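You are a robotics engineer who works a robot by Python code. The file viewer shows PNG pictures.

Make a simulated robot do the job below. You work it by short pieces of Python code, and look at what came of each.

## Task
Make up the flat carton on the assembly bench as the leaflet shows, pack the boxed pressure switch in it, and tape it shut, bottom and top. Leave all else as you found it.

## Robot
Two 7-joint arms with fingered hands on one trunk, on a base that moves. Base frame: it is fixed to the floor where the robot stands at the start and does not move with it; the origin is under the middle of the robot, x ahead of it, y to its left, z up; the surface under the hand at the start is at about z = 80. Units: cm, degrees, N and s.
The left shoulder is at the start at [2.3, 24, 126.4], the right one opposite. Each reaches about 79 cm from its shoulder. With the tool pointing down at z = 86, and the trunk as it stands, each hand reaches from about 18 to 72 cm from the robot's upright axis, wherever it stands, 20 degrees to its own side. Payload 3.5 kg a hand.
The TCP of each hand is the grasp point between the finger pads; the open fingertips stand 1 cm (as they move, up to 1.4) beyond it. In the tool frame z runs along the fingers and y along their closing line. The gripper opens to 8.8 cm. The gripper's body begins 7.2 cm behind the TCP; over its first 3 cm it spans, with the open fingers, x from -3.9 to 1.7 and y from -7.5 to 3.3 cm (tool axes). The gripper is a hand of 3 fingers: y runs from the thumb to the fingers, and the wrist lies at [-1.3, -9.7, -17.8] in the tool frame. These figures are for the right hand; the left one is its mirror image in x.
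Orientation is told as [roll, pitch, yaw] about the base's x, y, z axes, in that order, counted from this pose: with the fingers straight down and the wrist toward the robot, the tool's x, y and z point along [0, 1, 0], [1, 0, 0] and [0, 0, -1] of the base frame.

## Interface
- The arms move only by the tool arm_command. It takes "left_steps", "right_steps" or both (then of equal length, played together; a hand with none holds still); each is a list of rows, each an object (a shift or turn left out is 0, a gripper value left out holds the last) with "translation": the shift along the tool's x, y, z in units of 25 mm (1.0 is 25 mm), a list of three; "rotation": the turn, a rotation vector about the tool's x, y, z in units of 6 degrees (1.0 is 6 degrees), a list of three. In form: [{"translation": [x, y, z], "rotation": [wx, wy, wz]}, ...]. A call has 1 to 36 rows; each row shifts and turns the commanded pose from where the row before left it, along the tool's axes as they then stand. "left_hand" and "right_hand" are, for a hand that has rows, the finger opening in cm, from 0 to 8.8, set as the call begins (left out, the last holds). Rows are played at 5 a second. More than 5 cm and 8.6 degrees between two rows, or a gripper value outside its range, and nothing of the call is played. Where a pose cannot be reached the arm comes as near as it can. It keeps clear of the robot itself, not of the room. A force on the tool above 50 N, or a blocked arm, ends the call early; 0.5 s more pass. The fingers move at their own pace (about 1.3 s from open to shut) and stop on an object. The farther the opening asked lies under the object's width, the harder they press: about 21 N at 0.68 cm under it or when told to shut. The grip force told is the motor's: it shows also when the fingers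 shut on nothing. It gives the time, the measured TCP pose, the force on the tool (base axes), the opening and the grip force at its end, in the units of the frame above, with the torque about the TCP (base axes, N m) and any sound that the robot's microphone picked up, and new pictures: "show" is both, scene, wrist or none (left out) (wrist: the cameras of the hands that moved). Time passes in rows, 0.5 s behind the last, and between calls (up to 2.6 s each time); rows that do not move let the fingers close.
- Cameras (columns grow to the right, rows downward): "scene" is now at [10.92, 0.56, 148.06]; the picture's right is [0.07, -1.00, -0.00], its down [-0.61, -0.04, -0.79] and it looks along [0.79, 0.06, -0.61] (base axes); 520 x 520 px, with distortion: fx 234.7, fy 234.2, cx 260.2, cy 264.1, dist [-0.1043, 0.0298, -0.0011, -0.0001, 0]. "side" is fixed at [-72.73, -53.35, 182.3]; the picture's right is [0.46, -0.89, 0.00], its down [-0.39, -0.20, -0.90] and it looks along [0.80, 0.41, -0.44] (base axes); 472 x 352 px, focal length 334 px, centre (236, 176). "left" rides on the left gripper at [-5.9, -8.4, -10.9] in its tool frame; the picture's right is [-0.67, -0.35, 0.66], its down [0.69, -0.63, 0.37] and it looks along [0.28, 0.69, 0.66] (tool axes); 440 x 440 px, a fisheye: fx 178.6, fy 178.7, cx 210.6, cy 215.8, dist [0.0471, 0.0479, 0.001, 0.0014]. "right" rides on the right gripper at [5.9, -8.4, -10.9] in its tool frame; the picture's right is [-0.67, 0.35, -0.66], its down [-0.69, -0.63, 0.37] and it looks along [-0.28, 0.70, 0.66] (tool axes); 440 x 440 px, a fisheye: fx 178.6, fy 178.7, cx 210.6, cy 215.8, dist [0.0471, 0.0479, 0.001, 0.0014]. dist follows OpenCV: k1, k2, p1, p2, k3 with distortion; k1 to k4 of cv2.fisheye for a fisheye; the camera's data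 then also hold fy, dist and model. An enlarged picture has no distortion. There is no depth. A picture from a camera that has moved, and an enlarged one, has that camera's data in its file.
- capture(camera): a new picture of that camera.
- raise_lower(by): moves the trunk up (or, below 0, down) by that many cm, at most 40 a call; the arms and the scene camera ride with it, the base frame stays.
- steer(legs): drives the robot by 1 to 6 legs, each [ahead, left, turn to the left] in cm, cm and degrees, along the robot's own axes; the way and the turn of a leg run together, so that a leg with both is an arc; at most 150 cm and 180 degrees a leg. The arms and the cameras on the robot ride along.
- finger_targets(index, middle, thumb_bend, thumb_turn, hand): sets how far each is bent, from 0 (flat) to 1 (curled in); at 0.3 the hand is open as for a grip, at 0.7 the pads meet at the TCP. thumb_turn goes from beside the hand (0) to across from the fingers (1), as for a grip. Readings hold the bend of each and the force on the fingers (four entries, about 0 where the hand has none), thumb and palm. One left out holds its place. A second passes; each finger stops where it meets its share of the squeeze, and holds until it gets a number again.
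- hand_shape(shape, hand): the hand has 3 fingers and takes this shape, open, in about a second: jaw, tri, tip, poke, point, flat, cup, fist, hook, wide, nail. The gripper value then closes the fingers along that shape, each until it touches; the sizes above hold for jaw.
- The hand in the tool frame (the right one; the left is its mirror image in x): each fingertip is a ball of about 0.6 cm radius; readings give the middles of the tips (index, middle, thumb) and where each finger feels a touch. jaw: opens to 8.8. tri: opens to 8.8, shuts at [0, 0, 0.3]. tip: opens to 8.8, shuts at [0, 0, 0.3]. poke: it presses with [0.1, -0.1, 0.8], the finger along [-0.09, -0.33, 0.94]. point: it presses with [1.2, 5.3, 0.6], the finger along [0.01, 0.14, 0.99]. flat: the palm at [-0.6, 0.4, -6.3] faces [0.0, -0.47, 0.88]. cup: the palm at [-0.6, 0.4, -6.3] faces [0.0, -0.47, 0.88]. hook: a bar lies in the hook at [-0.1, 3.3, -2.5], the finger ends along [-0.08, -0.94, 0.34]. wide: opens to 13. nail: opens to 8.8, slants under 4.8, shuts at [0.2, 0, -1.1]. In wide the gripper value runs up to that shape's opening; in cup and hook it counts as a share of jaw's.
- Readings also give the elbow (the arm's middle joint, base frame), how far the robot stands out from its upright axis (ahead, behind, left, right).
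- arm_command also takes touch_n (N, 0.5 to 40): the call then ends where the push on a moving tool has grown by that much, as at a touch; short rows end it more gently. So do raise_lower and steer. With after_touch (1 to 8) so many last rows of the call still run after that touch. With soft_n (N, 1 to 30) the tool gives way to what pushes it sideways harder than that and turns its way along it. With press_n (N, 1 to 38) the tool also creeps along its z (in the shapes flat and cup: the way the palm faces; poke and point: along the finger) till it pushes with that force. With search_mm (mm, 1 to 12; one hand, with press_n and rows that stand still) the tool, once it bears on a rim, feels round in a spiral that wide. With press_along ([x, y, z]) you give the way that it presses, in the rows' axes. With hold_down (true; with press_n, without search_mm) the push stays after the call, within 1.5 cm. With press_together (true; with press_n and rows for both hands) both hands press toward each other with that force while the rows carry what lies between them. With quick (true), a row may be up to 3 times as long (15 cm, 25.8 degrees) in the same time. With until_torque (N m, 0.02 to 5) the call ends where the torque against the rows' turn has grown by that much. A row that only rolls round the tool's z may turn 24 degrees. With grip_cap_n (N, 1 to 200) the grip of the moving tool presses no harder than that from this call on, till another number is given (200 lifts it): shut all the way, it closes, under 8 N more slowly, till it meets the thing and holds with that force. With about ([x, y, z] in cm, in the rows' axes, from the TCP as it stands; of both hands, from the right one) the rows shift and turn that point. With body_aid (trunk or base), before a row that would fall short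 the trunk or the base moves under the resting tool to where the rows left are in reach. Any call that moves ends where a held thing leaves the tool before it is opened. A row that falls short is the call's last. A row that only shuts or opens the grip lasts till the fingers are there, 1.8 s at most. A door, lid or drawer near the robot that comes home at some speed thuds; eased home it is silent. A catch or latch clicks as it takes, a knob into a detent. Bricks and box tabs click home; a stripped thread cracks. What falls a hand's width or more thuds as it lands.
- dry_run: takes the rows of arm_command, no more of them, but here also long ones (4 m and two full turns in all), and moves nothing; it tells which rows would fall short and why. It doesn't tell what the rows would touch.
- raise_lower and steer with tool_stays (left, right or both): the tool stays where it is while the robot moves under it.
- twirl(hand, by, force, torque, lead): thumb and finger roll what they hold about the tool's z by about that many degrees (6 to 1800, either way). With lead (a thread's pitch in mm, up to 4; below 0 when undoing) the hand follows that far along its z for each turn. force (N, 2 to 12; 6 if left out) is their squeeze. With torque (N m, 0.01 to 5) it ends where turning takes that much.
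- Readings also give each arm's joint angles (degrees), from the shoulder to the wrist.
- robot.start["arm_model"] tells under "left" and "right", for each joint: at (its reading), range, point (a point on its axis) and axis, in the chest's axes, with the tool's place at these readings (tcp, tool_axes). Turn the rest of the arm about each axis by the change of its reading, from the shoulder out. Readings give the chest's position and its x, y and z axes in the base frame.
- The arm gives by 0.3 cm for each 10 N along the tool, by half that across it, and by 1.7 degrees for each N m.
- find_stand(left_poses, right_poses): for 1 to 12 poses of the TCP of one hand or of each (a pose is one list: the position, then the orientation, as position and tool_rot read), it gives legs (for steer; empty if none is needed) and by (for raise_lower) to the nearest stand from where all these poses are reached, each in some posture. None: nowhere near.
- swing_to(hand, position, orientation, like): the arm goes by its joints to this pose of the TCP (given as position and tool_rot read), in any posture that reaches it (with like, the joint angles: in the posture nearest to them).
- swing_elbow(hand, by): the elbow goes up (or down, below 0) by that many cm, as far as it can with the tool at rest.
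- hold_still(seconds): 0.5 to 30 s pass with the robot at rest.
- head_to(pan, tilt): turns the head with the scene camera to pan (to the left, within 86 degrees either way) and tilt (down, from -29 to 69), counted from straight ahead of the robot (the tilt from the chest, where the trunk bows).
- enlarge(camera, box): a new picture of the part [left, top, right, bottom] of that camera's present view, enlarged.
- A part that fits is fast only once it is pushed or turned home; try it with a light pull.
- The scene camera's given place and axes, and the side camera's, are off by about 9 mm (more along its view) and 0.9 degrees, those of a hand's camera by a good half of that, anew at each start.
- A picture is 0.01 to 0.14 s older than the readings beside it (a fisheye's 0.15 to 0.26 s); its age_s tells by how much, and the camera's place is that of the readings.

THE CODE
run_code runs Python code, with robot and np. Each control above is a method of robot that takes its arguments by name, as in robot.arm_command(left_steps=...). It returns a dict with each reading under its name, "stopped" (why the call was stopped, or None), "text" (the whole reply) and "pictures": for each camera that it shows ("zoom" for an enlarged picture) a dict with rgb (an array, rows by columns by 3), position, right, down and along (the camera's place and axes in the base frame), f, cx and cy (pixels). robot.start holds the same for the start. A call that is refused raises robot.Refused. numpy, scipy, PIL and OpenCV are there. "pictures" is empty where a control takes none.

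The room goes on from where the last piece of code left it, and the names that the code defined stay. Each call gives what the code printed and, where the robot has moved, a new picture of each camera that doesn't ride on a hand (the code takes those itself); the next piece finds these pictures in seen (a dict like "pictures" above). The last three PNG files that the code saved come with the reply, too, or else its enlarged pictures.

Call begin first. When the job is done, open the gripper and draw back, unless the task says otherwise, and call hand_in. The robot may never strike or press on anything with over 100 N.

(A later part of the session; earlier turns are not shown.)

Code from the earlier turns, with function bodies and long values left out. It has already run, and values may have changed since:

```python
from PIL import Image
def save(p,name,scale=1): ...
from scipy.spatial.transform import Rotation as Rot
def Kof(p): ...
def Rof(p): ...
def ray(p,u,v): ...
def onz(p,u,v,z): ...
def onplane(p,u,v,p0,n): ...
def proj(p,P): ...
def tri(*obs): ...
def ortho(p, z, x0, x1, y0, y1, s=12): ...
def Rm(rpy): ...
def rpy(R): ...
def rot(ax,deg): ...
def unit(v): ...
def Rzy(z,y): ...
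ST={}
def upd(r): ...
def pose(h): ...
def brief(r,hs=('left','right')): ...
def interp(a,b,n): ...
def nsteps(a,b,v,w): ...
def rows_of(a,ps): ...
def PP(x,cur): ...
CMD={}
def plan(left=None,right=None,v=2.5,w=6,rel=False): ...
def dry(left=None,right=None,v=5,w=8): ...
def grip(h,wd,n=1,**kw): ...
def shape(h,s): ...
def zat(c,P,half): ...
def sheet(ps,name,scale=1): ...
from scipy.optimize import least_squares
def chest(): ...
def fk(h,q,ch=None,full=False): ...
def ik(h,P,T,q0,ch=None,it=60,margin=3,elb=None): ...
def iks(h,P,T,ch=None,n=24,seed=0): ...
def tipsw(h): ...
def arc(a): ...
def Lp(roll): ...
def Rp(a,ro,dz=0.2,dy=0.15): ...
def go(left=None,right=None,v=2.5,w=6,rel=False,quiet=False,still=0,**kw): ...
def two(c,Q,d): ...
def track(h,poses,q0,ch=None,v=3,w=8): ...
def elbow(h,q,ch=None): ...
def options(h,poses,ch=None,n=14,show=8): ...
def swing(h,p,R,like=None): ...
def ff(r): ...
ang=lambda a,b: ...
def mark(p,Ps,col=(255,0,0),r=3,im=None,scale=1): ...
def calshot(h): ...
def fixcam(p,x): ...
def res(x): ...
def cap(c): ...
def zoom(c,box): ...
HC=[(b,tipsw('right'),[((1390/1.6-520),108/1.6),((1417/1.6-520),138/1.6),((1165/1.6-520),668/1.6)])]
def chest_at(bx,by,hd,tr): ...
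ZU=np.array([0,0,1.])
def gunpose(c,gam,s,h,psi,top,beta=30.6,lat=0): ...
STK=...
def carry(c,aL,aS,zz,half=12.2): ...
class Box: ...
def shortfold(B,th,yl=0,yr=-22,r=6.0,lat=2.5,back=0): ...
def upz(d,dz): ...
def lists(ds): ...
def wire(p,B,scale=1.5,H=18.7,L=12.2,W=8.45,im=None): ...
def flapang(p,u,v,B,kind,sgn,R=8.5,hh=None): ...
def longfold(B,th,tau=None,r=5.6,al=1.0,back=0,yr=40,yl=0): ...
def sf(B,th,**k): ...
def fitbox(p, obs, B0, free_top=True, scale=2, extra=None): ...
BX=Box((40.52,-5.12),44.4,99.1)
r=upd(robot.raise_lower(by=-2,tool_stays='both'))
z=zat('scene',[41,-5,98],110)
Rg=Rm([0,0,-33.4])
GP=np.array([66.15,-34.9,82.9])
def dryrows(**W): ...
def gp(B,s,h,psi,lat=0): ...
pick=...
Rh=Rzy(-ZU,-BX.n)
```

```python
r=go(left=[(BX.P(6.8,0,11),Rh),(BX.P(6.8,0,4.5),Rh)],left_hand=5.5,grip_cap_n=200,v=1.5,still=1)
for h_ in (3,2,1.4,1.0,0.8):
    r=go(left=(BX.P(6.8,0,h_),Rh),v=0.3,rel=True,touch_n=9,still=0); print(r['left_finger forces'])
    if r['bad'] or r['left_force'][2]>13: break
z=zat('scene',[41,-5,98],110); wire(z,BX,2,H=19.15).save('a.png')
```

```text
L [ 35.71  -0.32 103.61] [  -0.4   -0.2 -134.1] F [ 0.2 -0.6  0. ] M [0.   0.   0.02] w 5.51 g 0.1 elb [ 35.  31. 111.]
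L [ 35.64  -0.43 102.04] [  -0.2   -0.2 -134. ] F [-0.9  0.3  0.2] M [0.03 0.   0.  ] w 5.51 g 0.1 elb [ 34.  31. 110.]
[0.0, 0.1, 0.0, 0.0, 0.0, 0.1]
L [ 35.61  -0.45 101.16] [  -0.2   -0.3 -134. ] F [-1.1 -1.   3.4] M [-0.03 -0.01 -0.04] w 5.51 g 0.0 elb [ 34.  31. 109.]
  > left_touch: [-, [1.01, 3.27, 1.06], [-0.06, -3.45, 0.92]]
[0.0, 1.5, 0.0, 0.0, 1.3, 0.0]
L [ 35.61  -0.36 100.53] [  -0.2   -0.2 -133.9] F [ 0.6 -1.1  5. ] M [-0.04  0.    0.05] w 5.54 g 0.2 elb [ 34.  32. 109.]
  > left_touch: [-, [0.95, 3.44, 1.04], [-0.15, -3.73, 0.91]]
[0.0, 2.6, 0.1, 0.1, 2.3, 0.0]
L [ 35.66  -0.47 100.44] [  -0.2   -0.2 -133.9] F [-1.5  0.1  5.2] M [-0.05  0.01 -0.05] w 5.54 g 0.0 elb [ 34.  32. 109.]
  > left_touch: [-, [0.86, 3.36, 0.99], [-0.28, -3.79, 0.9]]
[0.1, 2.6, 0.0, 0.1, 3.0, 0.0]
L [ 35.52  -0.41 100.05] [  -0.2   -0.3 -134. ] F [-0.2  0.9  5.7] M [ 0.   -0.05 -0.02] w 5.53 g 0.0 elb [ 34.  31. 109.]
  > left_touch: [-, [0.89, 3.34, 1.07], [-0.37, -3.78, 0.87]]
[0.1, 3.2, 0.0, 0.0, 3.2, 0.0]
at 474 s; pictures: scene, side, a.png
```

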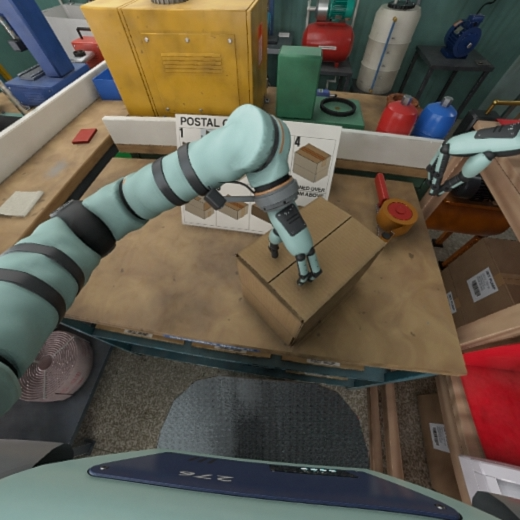

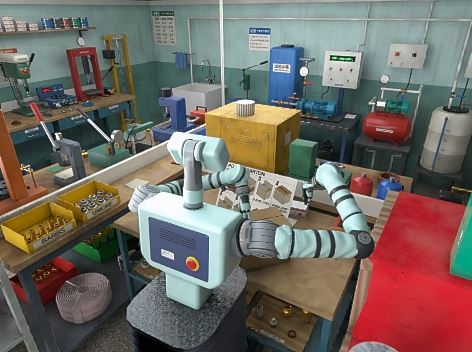

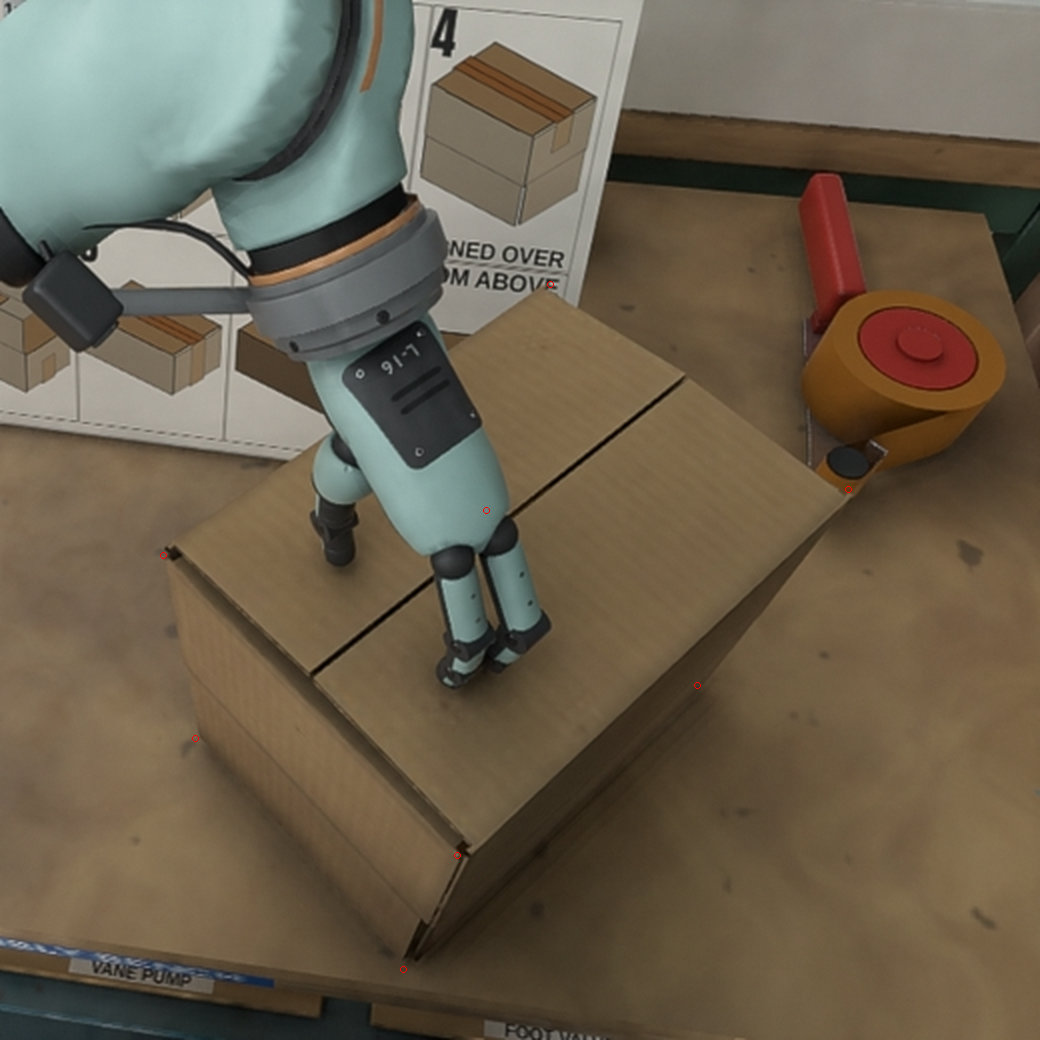

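```python
r=upd(robot.arm_command(left_steps=[{}]*10,press_n=12,hold_down=True)); brief(r,['left']); print(r['left_finger forces'],tipsw('left')); CMD.pop('left')
z=zat('scene',[41,-5,98],110); ortho(z,99.0,22,60,-24,14,26).save('a.png')
```

```text
L [35.65 -0.42 99.65] [  -0.1   -0.3 -134.1] F [-2.   0.3 12. ] M [-0.02  0.08 -0.04] w 4.98 g 0.1 elb [ 34.  32. 109.]
  > left_touch: [[-0.82, 3.31, 0.98], [0.65, 3.21, 0.98], [-0.27, -3.37, 0.89]]
[5.9, 0.8, 0.0, 0.1, 4.8, 0.1] [[33.17 -2.31 99.46]
 [34.04 -3.4  99.26]
 [37.77  1.85 99.46]]
at 479 s; pictures: scene, side, a.png
```

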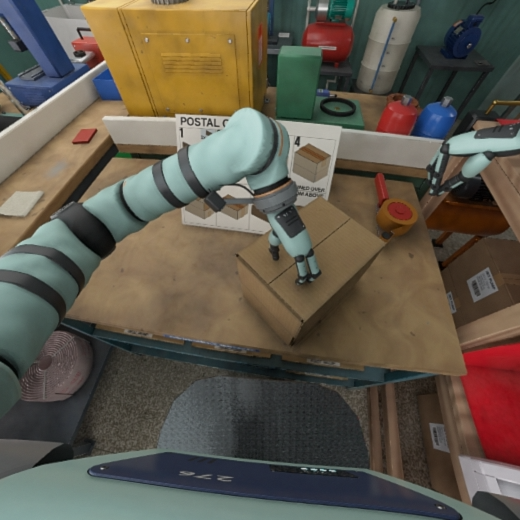

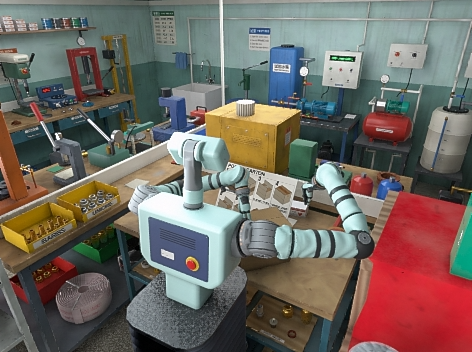

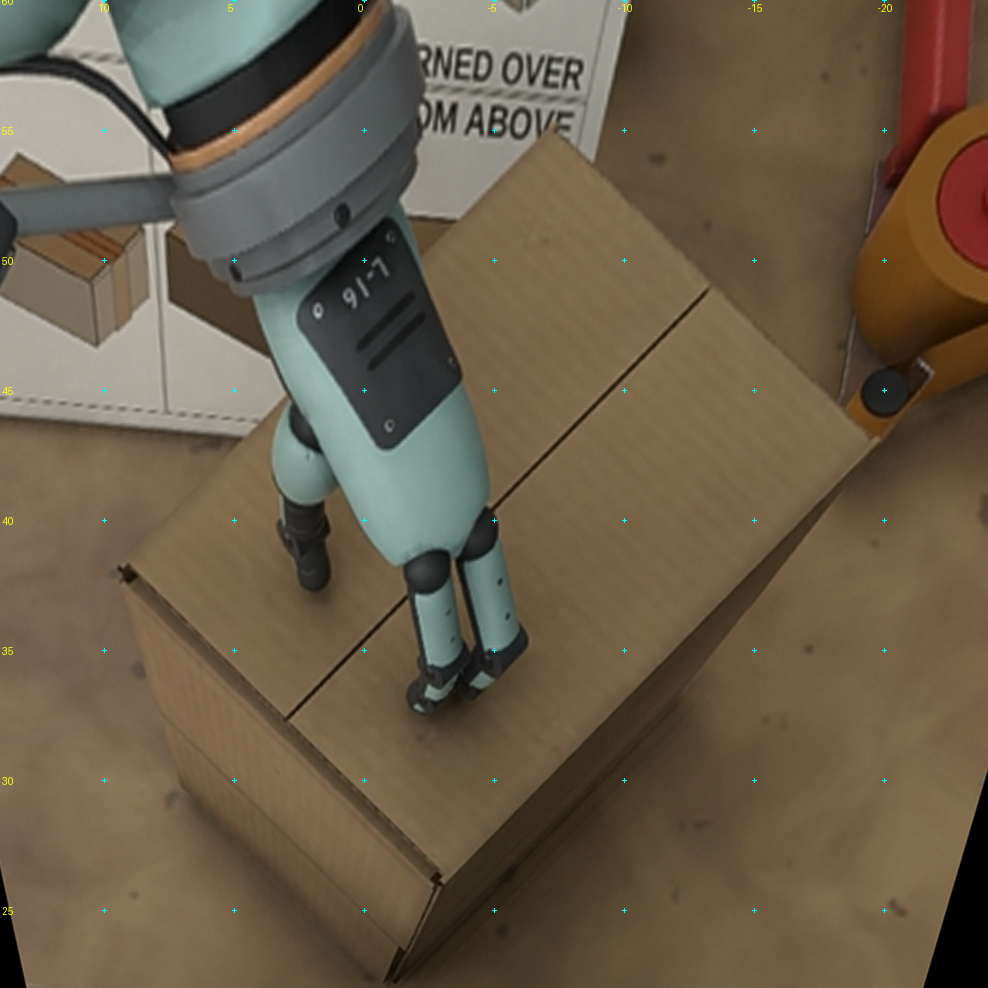

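```python
BX=Box((40.7,-5.15),44.3,98.85)
a=zat('scene',[68,-34,85],48); o1=ortho(a,85.45,52,88,-44,-22,26)
go(right=([54,-28,102],Rm([0,0,10])),quiet=True)
shape('right','wide')
r=go(right=[([64,-34,93],Rg),([66.15,-34.9,88.5],Rg)],right_hand=13,still=2); brief(r,['left'])
a=zat('scene',[65,-34,86],42)
sheet([o1,mark(a,tipsw('right'),scale=1.8)],'a.png')
```

```text
R [ 66.07 -34.81  88.63] [ -0.4   0.2 -33.3] F [-0.6  0.  -0.6] M [-0.01  0.01 -0.01] w 13.02 g 0.1 elb [ 29. -37. 107.]
  > left_touch: [[-0.77, 3.34, 1.01], [0.66, 3.2, 0.98], [-0.33, -3.52, 0.86]]
L [35.63 -0.43 99.65] [  -0.1   -0.3 -134. ] F [ 0.  -0.3 10.8] M [-0.04  0.14  0.02] w 4.99 g 0.4 elb [ 34.  32. 109.]
  > left_touch: [[-0.77, 3.34, 1.01], [0.66, 3.2, 0.98], [-0.33, -3.52, 0.86]]
at 489 s; pictures: scene, side, a.png
```

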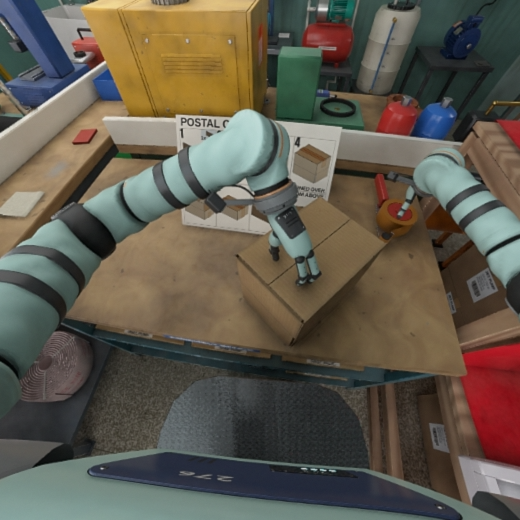

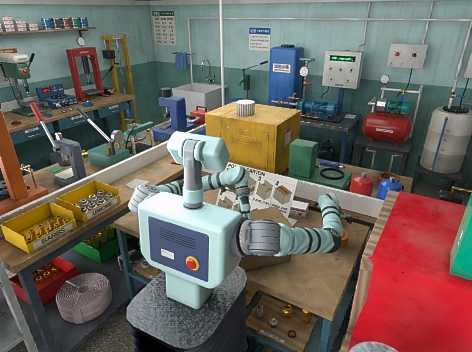

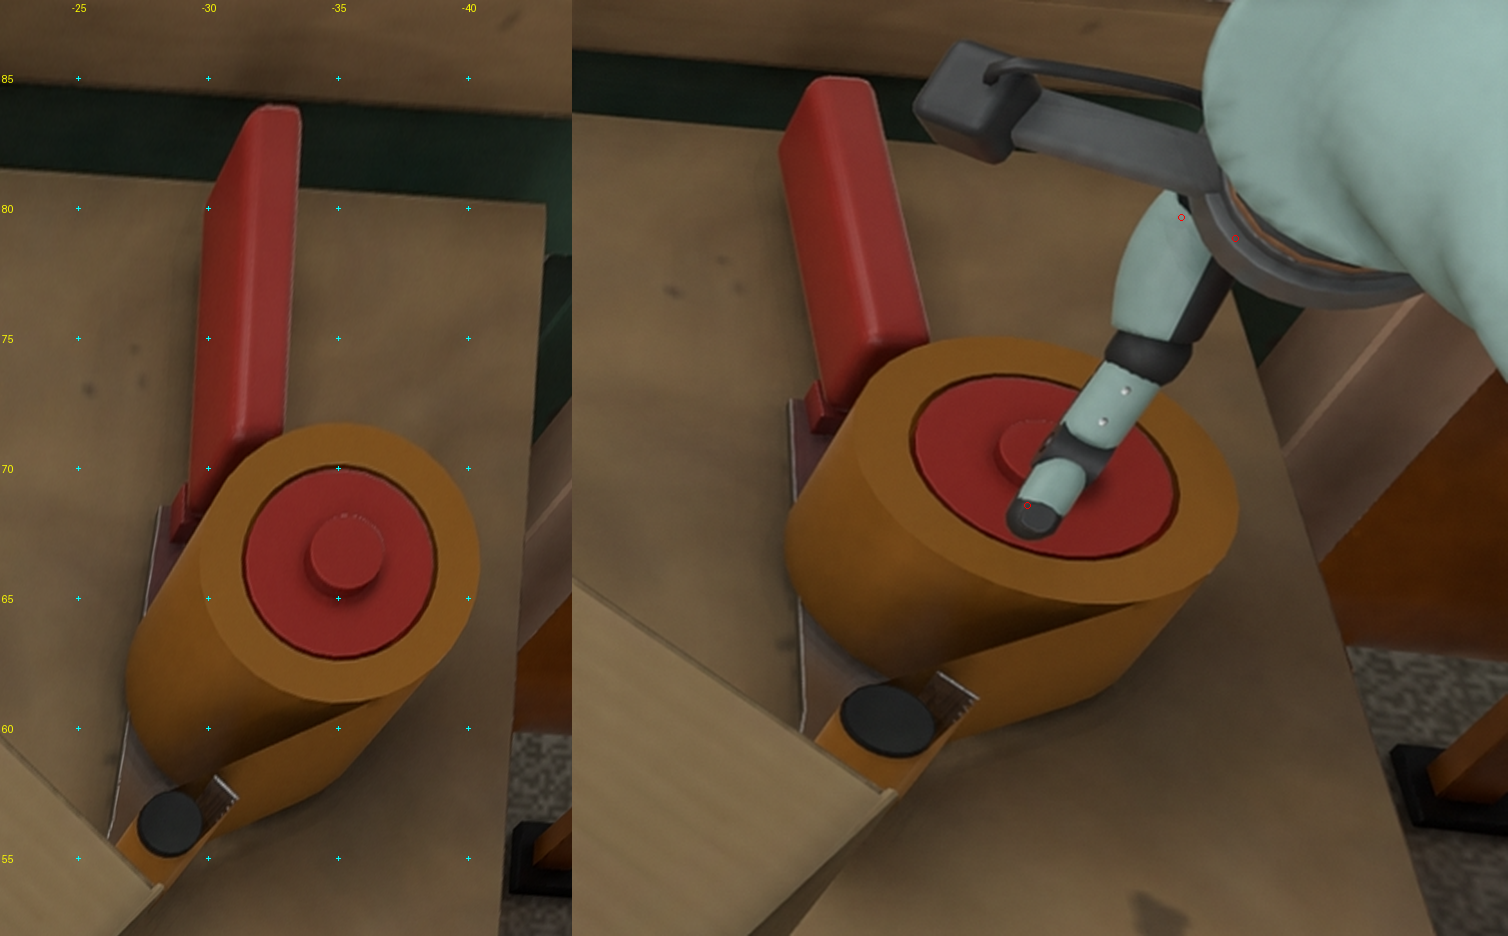

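```python
r=go(right=[([66.25,-34.7,86.5],Rg),([66.25,-34.7,82.9],Rg)],v=0.4,touch_n=3,rel=True)
r=upd(robot.arm_command(right_steps=[{}]*7,right_hand=0,grip_cap_n=200)); brief(r,['right']); print(r['right_finger forces'])
p,R=pose('right')
r=go(right=(p+[0,0,0.6],Rg),v=0.2,still=3); print(r['right_finger forces'])
r=go(right=(p+[0,0,5],Rg),v=0.6,rel=True,still=1); print(r['right_finger forces'])
HG=cap('right'); save(HG,'a.png',1.6)
```

```text
STOPPED: stopped in row 15 (right hand): the force on the tool changed by as much as was asked; the commanded pose now lies on the row's line, as far along as the tool got
R [ 66.09 -34.61  83.15] [ -0.4   0.2 -33.3] F [-0.4  1.   2.2] M [ 0.    0.03 -0.02] w 12.98 g 0.0 elb [ 29. -35. 106.]
  > left_touch: [[-0.8, 3.35, 0.96], [0.84, 3.13, 0.99], [-0.25, -3.46, 0.86]]
  > right_touch: [-, -, [-0.19, -4.73, -2.14]]
R [ 66.15 -34.69  83.24] [ -0.3   0.1 -33.5] F [1.8 0.8 3.1] M [-0.09 -0.04 -0.05] w 12.01 g 6.1 elb [ 29. -35. 106.]
  > left_touch: [[-0.9, 3.31, 1.01], [0.71, 3.24, 0.97], [-0.37, -3.54, 0.91]]
  > right_touch: [[0.49, 5.93, -2.25], [-0.87, 5.75, -0.47], [-0.2, -4.71, -2.26]]
[3.0, 3.0, 0.0, 0.1, 4.2, 0.1]
R [ 66.12 -34.62  83.81] [  0.1   0.4 -33.5] F [ 1.3 -0.9  0.2] M [-0.03 -0.09 -0.02] w 11.04 g 11.5 elb [ 29. -35. 106.]
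  > left_touch: [[-0.84, 3.36, 0.98], [0.85, 3.19, 0.98], [-0.28, -3.53, 0.86]]
  > right_touch: [[0.53, 5.46, -1.63], [-0.85, 5.46, -0.03], [-0.21, -5.21, -1.67]]
[4.1, 4.6, 0.0, 0.0, 6.2, 0.0]
R [ 66.02 -34.8   88.02] [  0.    0.4 -33.5] F [ 0.8  0.2 -4.3] M [-0.03  0.07  0.  ] w 10.44 g 21.2 elb [ 29. -37. 107.]
  > left_touch: [[-0.8, 3.29, 0.96], [0.78, 3.21, 1.09], [-0.43, -3.52, 0.87]]
  > right_touch: [[0.63, 5.36, -1.25], [-0.89, 5.23, 0.06], [-0.07, -5.25, -1.55]]
[12.7, 8.7, 0.0, 0.0, 20.4, 0.0]
at 499 s; pictures: scene, side, a.png
```

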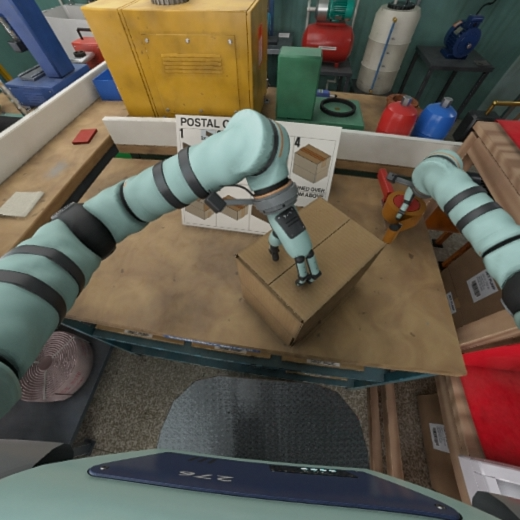

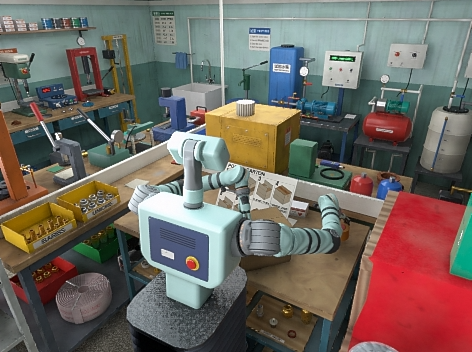

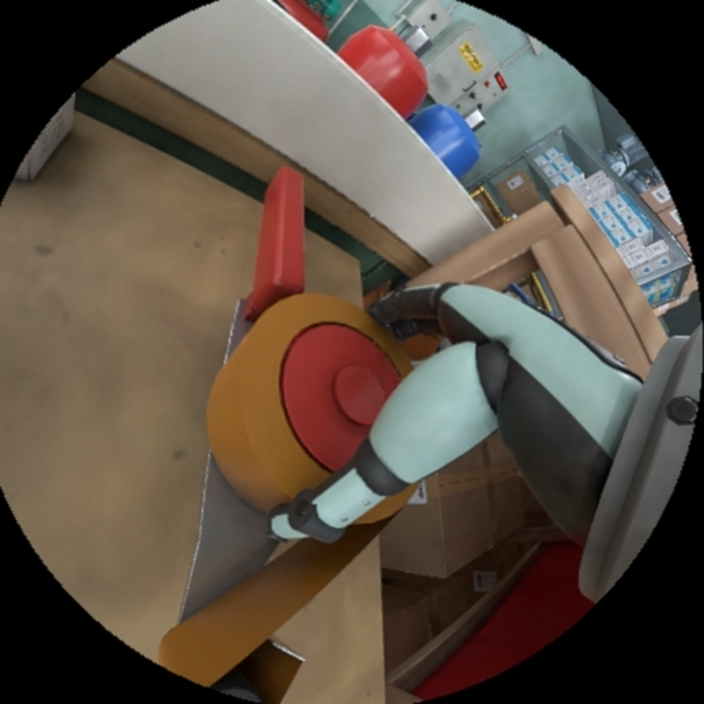

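```python
r=go(right=[([66.9,-35.0,86.5],Rg),([66.9,-35.0,83.8],Rg)],v=0.3,rel=True,touch_n=6)
r=upd(robot.arm_command(right_steps=[{}]*6,right_hand=13))
go(right=([66.6,-34.9,88.5],Rg),v=1,quiet=True)
a=zat('scene',[68,-34,85],48); ortho(a,85.45,52,88,-44,-22,26).save('a.png')
```

```text
R [ 66.77 -35.07  83.82] [  0.5  -0.3 -33.5] F [-1.  -0.6 -0.3] M [-0.14 -0.17  0.01] w 10.43 g 21.2 elb [ 29. -35. 106.]
  > left_touch: [[-0.74, 3.29, 0.95], [0.72, 3.18, 1.03], [-0.28, -3.46, 0.88]]
  > right_touch: [[0.5, 5.36, -1.39], [-0.8, 5.15, 0.17], [-0.11, -5.33, -1.67]]
at 507 s; pictures: scene, side, a.png
```

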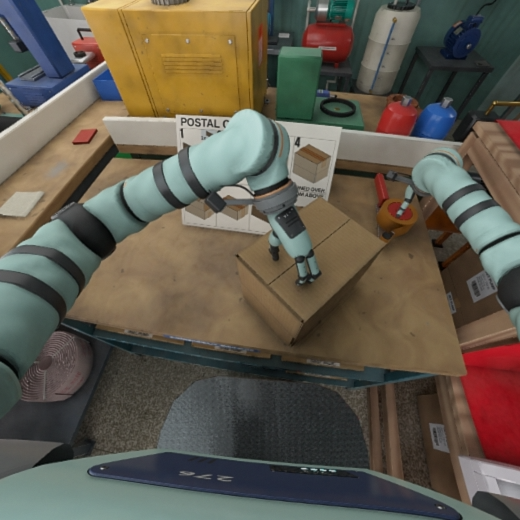

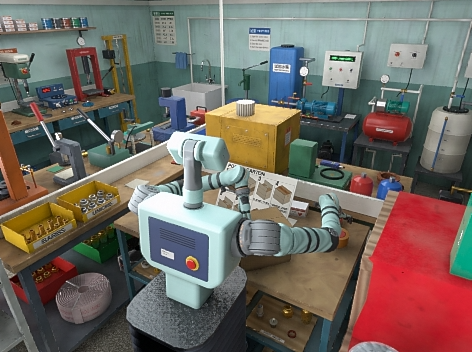

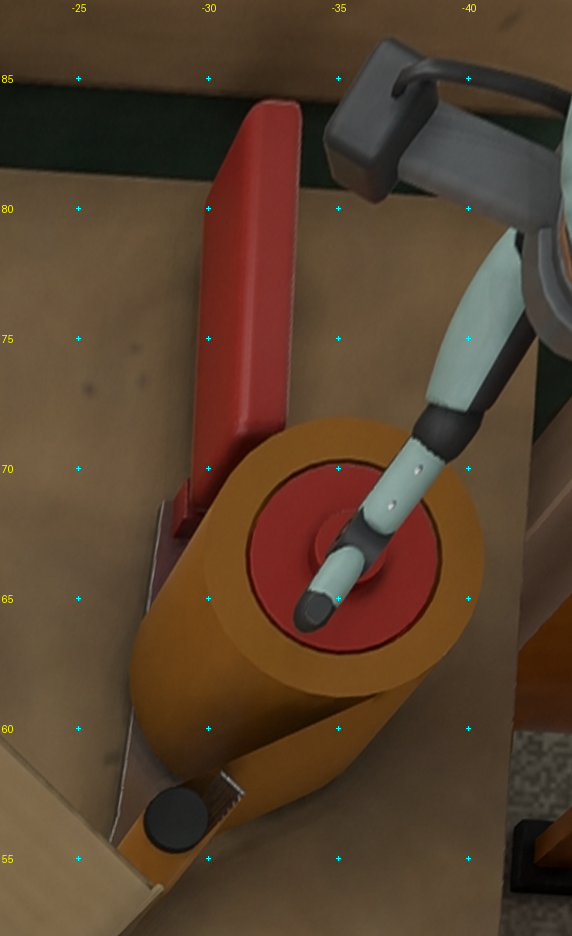

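```python
r=go(right=[([66.35,-34.8,86.5],Rg),([66.35,-34.8,83.1],Rg)],v=0.4,touch_n=3,rel=True); print(r['right_fingertips'])
r=upd(robot.arm_command(right_steps=[{}]*7,right_hand=0)); brief(r,['right']); print(r['right_finger forces'],r['right_fingertips'])
for i in range(3):
    r=upd(robot.arm_command(right_steps=[{}]*8)); brief(r,['right']); print(r['right_finger forces'],r['right_fingertips'])
```

```text
STOPPED: stopped in row 15 (right hand): the force on the tool changed by as much as was asked; the commanded pose now lies on the row's line, as far along as the tool got
R [ 66.36 -34.79  83.14] [ -0.2   0.5 -33.5] F [-0.8  1.9  0.8] M [ 0.    0.01 -0.01] w 13.03 g 0.0 elb [ 29. -35. 106.]
  > left_touch: [[-0.86, 3.35, 1.01], [0.76, 3.16, 1.01], [-0.3, -3.55, 0.87]]
  > right_touch: [-, -, [-0.15, -4.56, -2.33]]
[[0.52, 6.92, -1.28], [-0.93, 7.16, -1.09], [-0.03, -7.14, -1.37]]
R [ 66.47 -34.74  83.26] [ -0.1   0.3 -33.7] F [ 0.5 -0.3  2.3] M [-0.02 -0.04 -0.06] w 12.3 g 4.8 elb [ 29. -35. 106.]
  > left_touch: [[-0.77, 3.33, 1.01], [0.66, 3.25, 1.04], [-0.35, -3.53, 0.85]]
  > right_touch: [[0.45, 5.96, -2.18], [-0.88, 5.79, -0.54], [-0.16, -4.74, -2.24]]
[4.0, 1.4, 0.0, 0.0, 3.9, 0.1] [[0.47, 6.81, -1.12], [-1.06, 6.28, -0.54], [0.08, -6.88, -1.11]]
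R [ 66.47 -34.77  83.27] [ -0.2   0.2 -33.7] F [2.  0.7 3. ] M [-0.07 -0.04 -0.01] w 12.34 g 5.6 elb [ 29. -35. 106.]
  > left_touch: [[-0.79, 3.31, 1.0], [0.74, 3.15, 0.99], [-0.24, -3.45, 0.98]]
  > right_touch: [[0.54, 5.93, -2.22], [-0.94, 5.86, -0.41], [-0.24, -4.77, -2.19]]
[3.6, 2.0, 0.0, 0.0, 2.9, 0.1] [[0.63, 6.82, -1.05], [-0.87, 6.17, -0.56], [0.05, -7.03, -1.11]]
R [ 66.45 -34.77  83.26] [ -0.1   0.4 -33.5] F [0.6 0.  1.6] M [-0.02 -0.07 -0.03] w 12.4 g 5.3 elb [ 29. -35. 106.]
  > left_touch: [[-0.78, 3.28, 0.97], [0.68, 3.26, 0.98], [-0.32, -3.6, 0.92]]
  > right_touch: [[0.52, 6.03, -2.24], [-0.88, 5.8, -0.45], [-0.15, -4.68, -2.21]]
[2.4, 2.4, 0.0, 0.0, 3.8, 0.0] [[0.56, 6.79, -1.14], [-0.87, 6.17, -0.56], [0.05, -7.03, -1.11]]
R [ 66.46 -34.75  83.25] [ -0.1   0.4 -33.5] F [1.2 0.7 2.5] M [-0.04  0.01 -0.05] w 12.2 g 4.8 elb [ 29. -35. 106.]
  > left_touch: [[-0.8, 3.31, 0.94], [0.65, 3.22, 0.99], [-0.26, -3.5, 0.9]]
  > right_touch: [[0.46, 5.99, -2.27], [-0.87, 5.79, -0.41], [-0.18, -4.54, -2.19]]
[1.9, 2.3, 0.0, 0.1, 2.6, 0.0] [[0.51, 6.92, -1.1], [-0.87, 6.17, -0.56], [-0.03, -6.78, -0.93]]
at 517 s; pictures: scene, side
```

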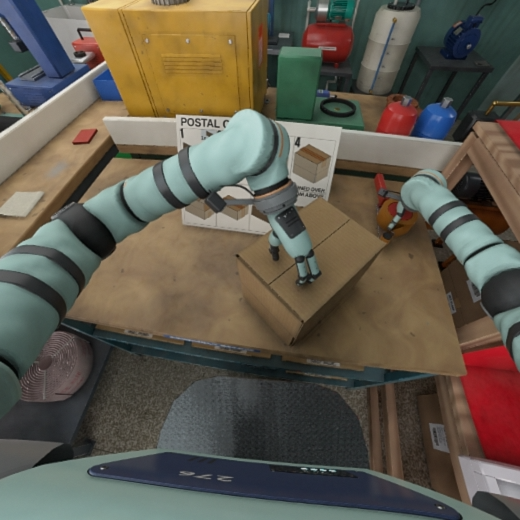

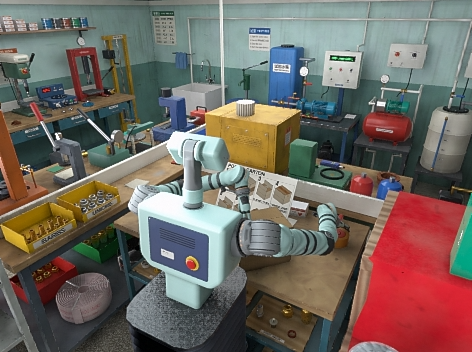

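```python
for zz in (83.45,83.6,83.7,83.8,83.9):
    r=go(right=([66.55,-34.9,zz],Rg),v=0.1,still=7,quiet=True,rel=True); print(zz,r['right_position'],r['right_force'],r['right_finger forces'],r['right_touch'],r['right_fingertips'])
    if r['right_finger forces'][4]>17: break
```

```text
83.45 [66.5, -34.84, 83.38] [0.2, -0.4, -0.2] [1.3, 2.4, 0.1, 0.0, 3.3, 0.1] [[0.42, 5.75, -2.01], [-0.88, 5.55, -0.31], [-0.19, -4.96, -1.9]] [[0.46, 6.58, -0.88], [-0.97, 6.01, -0.27], [-0.01, -6.71, -0.91]]
83.6 [66.49, -35.04, 83.73] [1.8, -1.3, 2.1] [2.3, 3.0, 0.0, 0.0, 3.0, 0.1] [[0.5, 5.41, -1.68], [-0.88, 5.46, -0.15], [-0.19, -5.2, -1.66]] [[0.48, 6.15, -0.64], [-0.87, 5.83, -0.13], [0.0, -6.25, -0.55]]
83.7 [66.65, -34.95, 83.92] [1.9, -1.5, 2.1] [8.7, 7.9, 0.1, 0.1, 13.5, 0.0] [[0.54, 5.41, -1.6], [-0.94, 5.3, -0.02], [-0.13, -5.17, -1.62]] [[0.48, 5.89, -0.41], [-0.93, 5.56, -0.06], [-0.05, -5.9, -0.45]]
83.8 [66.65, -34.94, 83.97] [1.2, -1.6, 2.2] [10.3, 10.5, 0.1, 0.0, 18.6, 0.1] [[0.55, 5.38, -1.47], [-0.84, 5.2, 0.12], [-0.04, -5.33, -1.62]] [[0.51, 5.79, -0.42], [-1.0, 5.52, 0.14], [-0.1, -5.89, -0.31]]
at 525 s; pictures: scene, side
```

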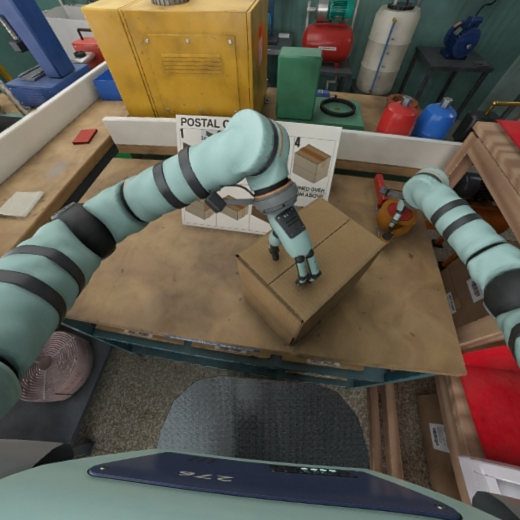

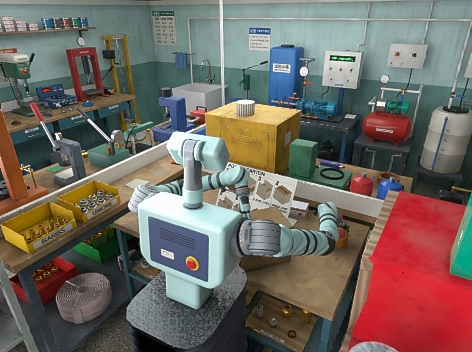

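```python
HT0=cap('right'); PT0=pose('right'); a=zat('scene',[68,-34,85],48); o1=ortho(a,85.45,52,88,-44,-22,20)
r=go(right=([66.6,-34.9,86],Rg),v=0.4,rel=True,quiet=True); print(r['right_touch'])
r=go(right=[([64,-34,93],Rg),([56,-30,101],Rm([0,0,15])),([55,-28,107],Rm([0,-45,46])),gp(BX,-19,3,85)],v=1.5,w=5,rel=True,still=2); print(r['right_finger forces'],r['right_joint angles'])
HT1=cap('right')
sheet([o1,Image.fromarray(HT0['rgb']).resize((720,720)),Image.fromarray(HT1['rgb']).resize((720,720))],'a.png')
V1=zat('scene',BX.P(-19,0,13),70); PV1=pose('right'); save(V1,'b.png',2)
```

```text
[[0.58, 5.31, -1.32], [-0.84, 5.19, 0.22], [-0.01, -5.27, -1.63]]
R [ 57.54 -22.72 112.7 ] [ 89.7 -64.6 -43.8] F [-0.7  0.2 -3.9] M [-0.06  0.03  0.01] w 10.27 g 21.3 elb [ 18. -28.  91.]
  > left_touch: [[-0.82, 3.33, 0.97], [0.79, 3.2, 1.05], [-0.36, -3.55, 0.89]]
  > right_touch: [[0.44, 5.3, -1.18], [-0.98, 5.1, 0.22], [-0.12, -5.28, -1.43]]
[9.3, 12.0, 0.0, 0.0, 24.5, 0.0] [24.7, 12.7, 18.7, 100.3, 120.4, -37.8, -41.7]
at 535 s; pictures: scene, side, a.png, b.png
```

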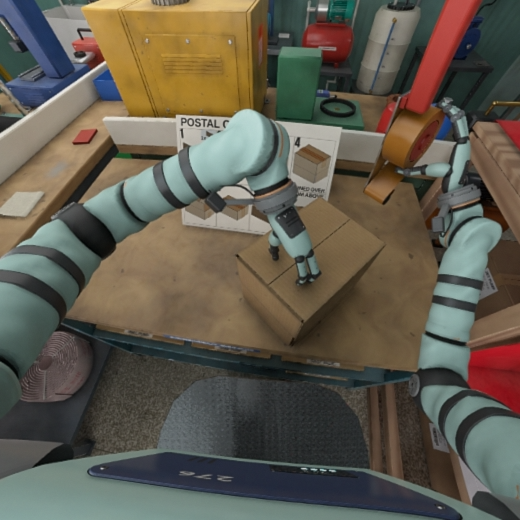

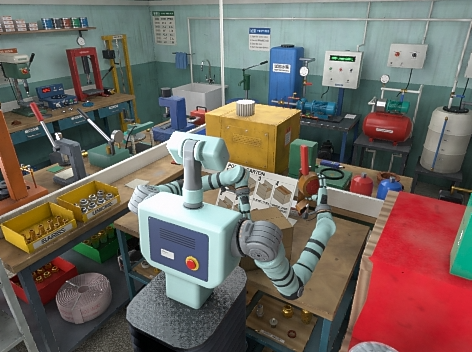

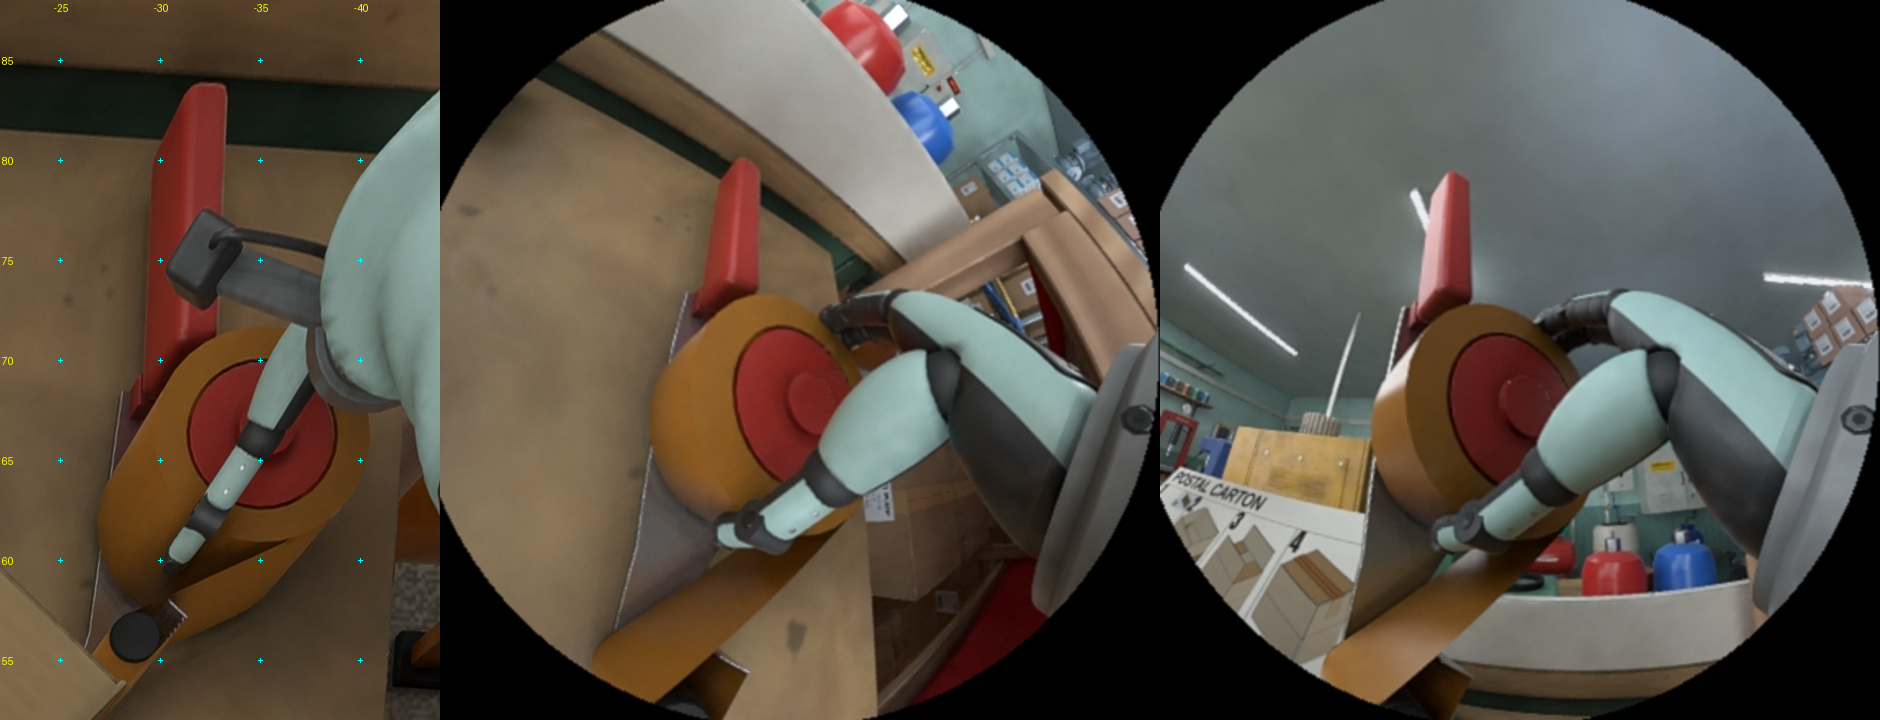

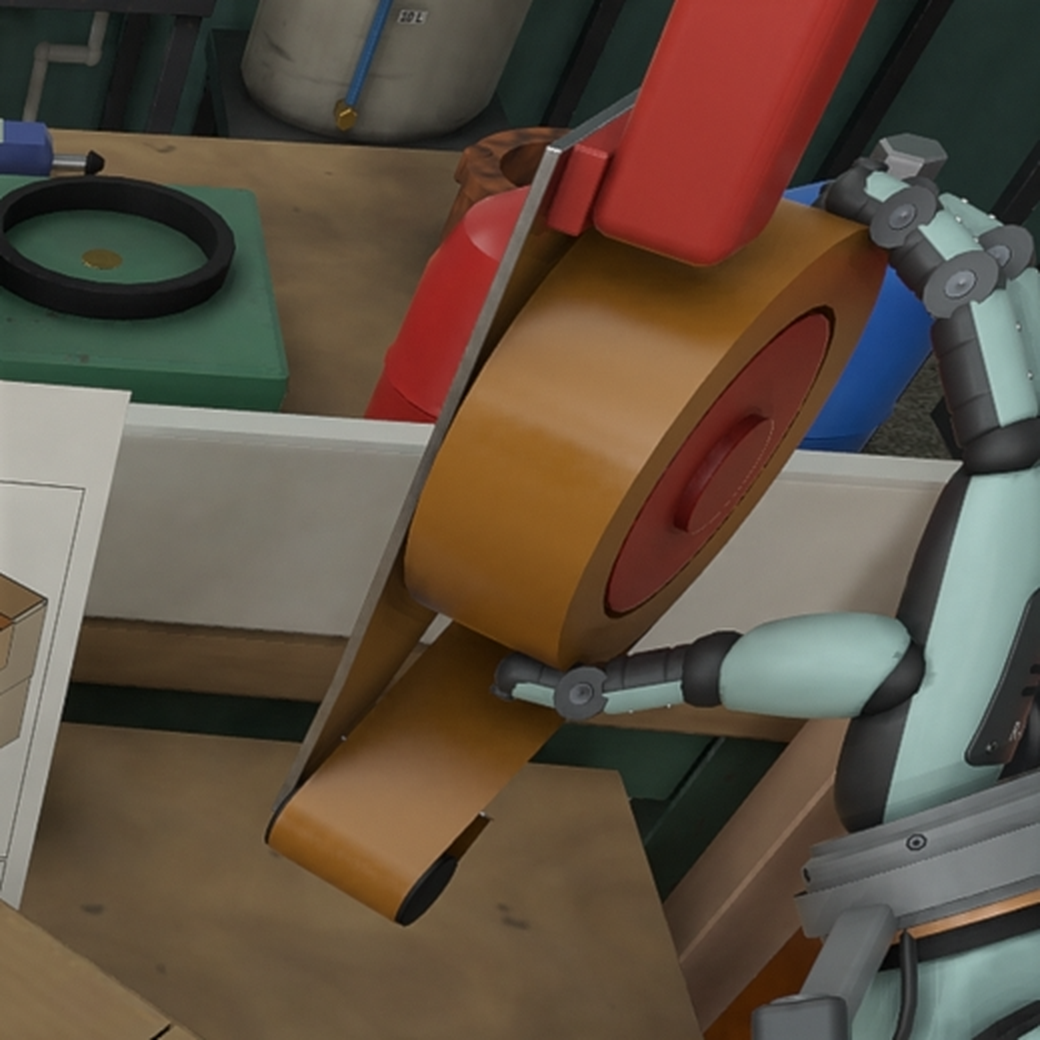

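```python
def from_ortho(cam,u,v,z0,z1,x1=88,y1=-22,s=20):
    P_=np.array([x1-v/s,y1-u/s,z0]); o=np.array(cam['position']); return o+(P_-o)*(z1-o[2])/(z0-o[2])
Wp={'roller':from_ortho(a,135,637,85.45,85.7),'hub':from_ortho(a,262,435,85.45,85.5),'btip':from_ortho(a,186,616,85.45,85.75),'plate':from_ortho(a,122,392,85.45,80.2),'hend':from_ortho(a,210,84,85.45,85.0)}
Wp['knob']=Wp['hub']+[0,0,0.55]
d_=Wp['hub']-Wp['roller']; an=np.arctan2(d_[1],d_[0])+np.radians(30.6)
RG0=np.array([[np.cos(an),np.sin(an),0],[np.sin(an),-np.cos(an),0],[0,0,-1]]).T   # u, v, -w
O0=np.array([*Wp['roller'][:2],83.05])
GM={k:RG0.T@(v-O0) for k,v in Wp.items()}; print(np.degrees(an),GM)
sc=720/440
h0={'hend':(308,161),'knob':(375,405),'btip':(308,672),'plate':(248,293)}
h1={'hend':(295,174),'knob':(367,405),'btip':(310,678),'plate':(243,309)}
def rc(x):
    c=fixcam(HT0,x); e=[(proj(c,Wp[k])[0]*sc-np.array(h0[k]))/3 for k in h0]
    c,T,o=HC[0]; e+=[((proj(fixcam(c,x),T)-np.array(o))/5).ravel()]
    return np.r_[np.concatenate(e),x/0.6]
s=least_squares(rc,np.zeros(6)); XR=s.x; print(XR,np.round(rc(XR),1))
v1={'roller':(428,890),'knob':(731,477),'hub':(720,460),'btip':(491,818),'plate':(552,150)}
def gun_in_tool(x,G0): return G0[0]+x[:3],G0[1]@Rot.from_rotvec(np.radians(x[3:])).as_matrix()
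G0=(PT0[1].T@(O0-PT0[0]),PT0[1].T@RG0); print(G0)
def gw(G,P,k): return P[0]+P[1]@(G[0]+G[1]@(GM[k] if isinstance(k,str) else np.array(k,float)))
def fitgun(G0,scn=(),hnd=()):
    def f(x):
        G=gun_in_tool(x,G0); e=[]
        for cam,P_,ob,s_ in scn: e+=[(proj(cam,gw(G,P_,k))[0]*s_-np.array(uv))/5 for k,uv in ob.items()]
        for cam,P_,ob,s_ in hnd:
            c=fixcam(cam,XR); c0=fixcam(HT0,XR)
            e+=[(proj(c,gw(G,P_,k))[0]*s_-np.array(uv)-(proj(c0,Wp[k])[0]*sc-np.array(h0[k]))*s_/sc)/2 for k,uv in ob.items()]
        return np.r_[np.concatenate(e),x[:3]/3,x[3:]/15]
    s=least_squares(f,np.zeros(6)); print('dx',s.x,'res',np.round(f(s.x)[:-6],1)); return gun_in_tool(s.x,G0)
Ga=fitgun(G0,hnd=[(HT1,PV1,h1,sc)]); Gb=fitgun(G0,scn=[(V1,PV1,v1,2)]); GT=fitgun(G0,scn=[(V1,PV1,v1,2)],hnd=[(HT1,PV1,h1,sc)])
print(GT)
```

```text
-1.6417957094817255 {'roller': array([ 0.  ,  0.  , -2.65]), 'hub': array([10.44,  6.17, -2.45]), 'btip': array([ 1.07,  2.47, -2.7 ]), 'plate': array([18.23,  2.24,  2.85]), 'hend': array([28.6 ,  3.41, -1.95]), 'knob': array([10.44,  6.17, -3.  ])}
[ 0.01 -0.16  1.03 -1.   -0.04  0.08] [ 0.8  0.4 -0.2  1.1 -0.4  2.6 -0.3  1.2 -0.7 -0.3 -0.9 -0.1  1.1 -3.7  0.  -0.3  1.7 -1.7 -0.1  0.1]
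(array([ -0.51, -12.45,   0.83]), array([[ 0.52, -0.85, -0.01],
       [ 0.85,  0.52, -0.01],
       [ 0.01, -0.  ,  1.  ]]))
dx [-0.15 -0.11 -0.06 -3.44 -4.06 -0.46] res [-0.8  0.6  0.9  0.5 -0.3 -0.1  0.  -0.9]
dx [ 0.89  0.45 -0.27  1.16  0.56 -6.44] res [-0.1  0.   1.  -0.7 -1.1  1.   0.2 -0.3  0.  -0.1]
dx [-0.08  0.05 -0.21 -3.47 -4.25 -0.27] res [-0.6  1.3 -1.3  1.1 -3.2  3.  -0.1  2.4 -2.  -2.1  0.2  0.2  2.3 -1.5  1.4 -1.8  1.1 -2. ]
(array([ -0.6 , -12.4 ,   0.62]), array([[ 0.52, -0.85, -0.1 ],
       [ 0.85,  0.53, -0.04],
       [ 0.08, -0.06,  0.99]]))
at 535 s; pictures: none, as the robot has not moved
```

```python
def dirv(B,e): return np.cos(np.radians(e))*B.t+np.sin(np.radians(e))*ZU
def gp(B,s,h,psi,lat=0):
    R=np.array([dirv(B,psi),dirv(B,psi+90),B.n]).T@GT[1].T
    return B.P(s,lat,h)-R@GT[0],R
def gstate(B):
    P_=pose('right'); u=P_[1]@GT[1][:,0]; return np.r_[B.loc(gw(GT,P_,[0,0,0])),np.degrees(np.arctan2(u[2],u@B.t))]
def gmark(cam,scale=2):
    P_=pose('right'); th_=np.radians(np.arange(0,360,30))
    pts=[gw(GT,P_,k) for k in GM]+[gw(GT,P_,[1.25*np.cos(t_),1.25*np.sin(t_),w_]) for t_ in th_ for w_ in(-2.65,2.65)]
    return mark(cam,pts,scale=scale,r=2,col=(0,255,0))
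r=go(right=gp(BX,-15.5,2,90),v=1,rel=True,still=2); print(gstate(BX))
V2=zat('scene',BX.P(-15.5,0,10),70); PV2=pose('right'); gmark(V2).save('a.png')
L2=zat('left',BX.P(-14,0,4),45) ; save(cap('left'),'b.png',2)
```

```text
R [ 55.18 -21.11 111.78] [ 99.3 -58.  -48.5] F [ 0.2 -0.4 -4.8] M [-0.04  0.04 -0.01] w 10.27 g 20.8 elb [ 15. -27.  90.]
  > left_touch: [[-0.82, 3.41, 1.01], [0.8, 3.17, 1.04], [-0.43, -3.51, 0.88]]
  > right_touch: [[0.42, 5.29, -1.12], [-0.96, 5.08, 0.2], [-0.03, -5.29, -1.51]]
[-15.42  -0.16   2.16  90.18]
at 536 s; pictures: scene, side, a.png, b.png
```

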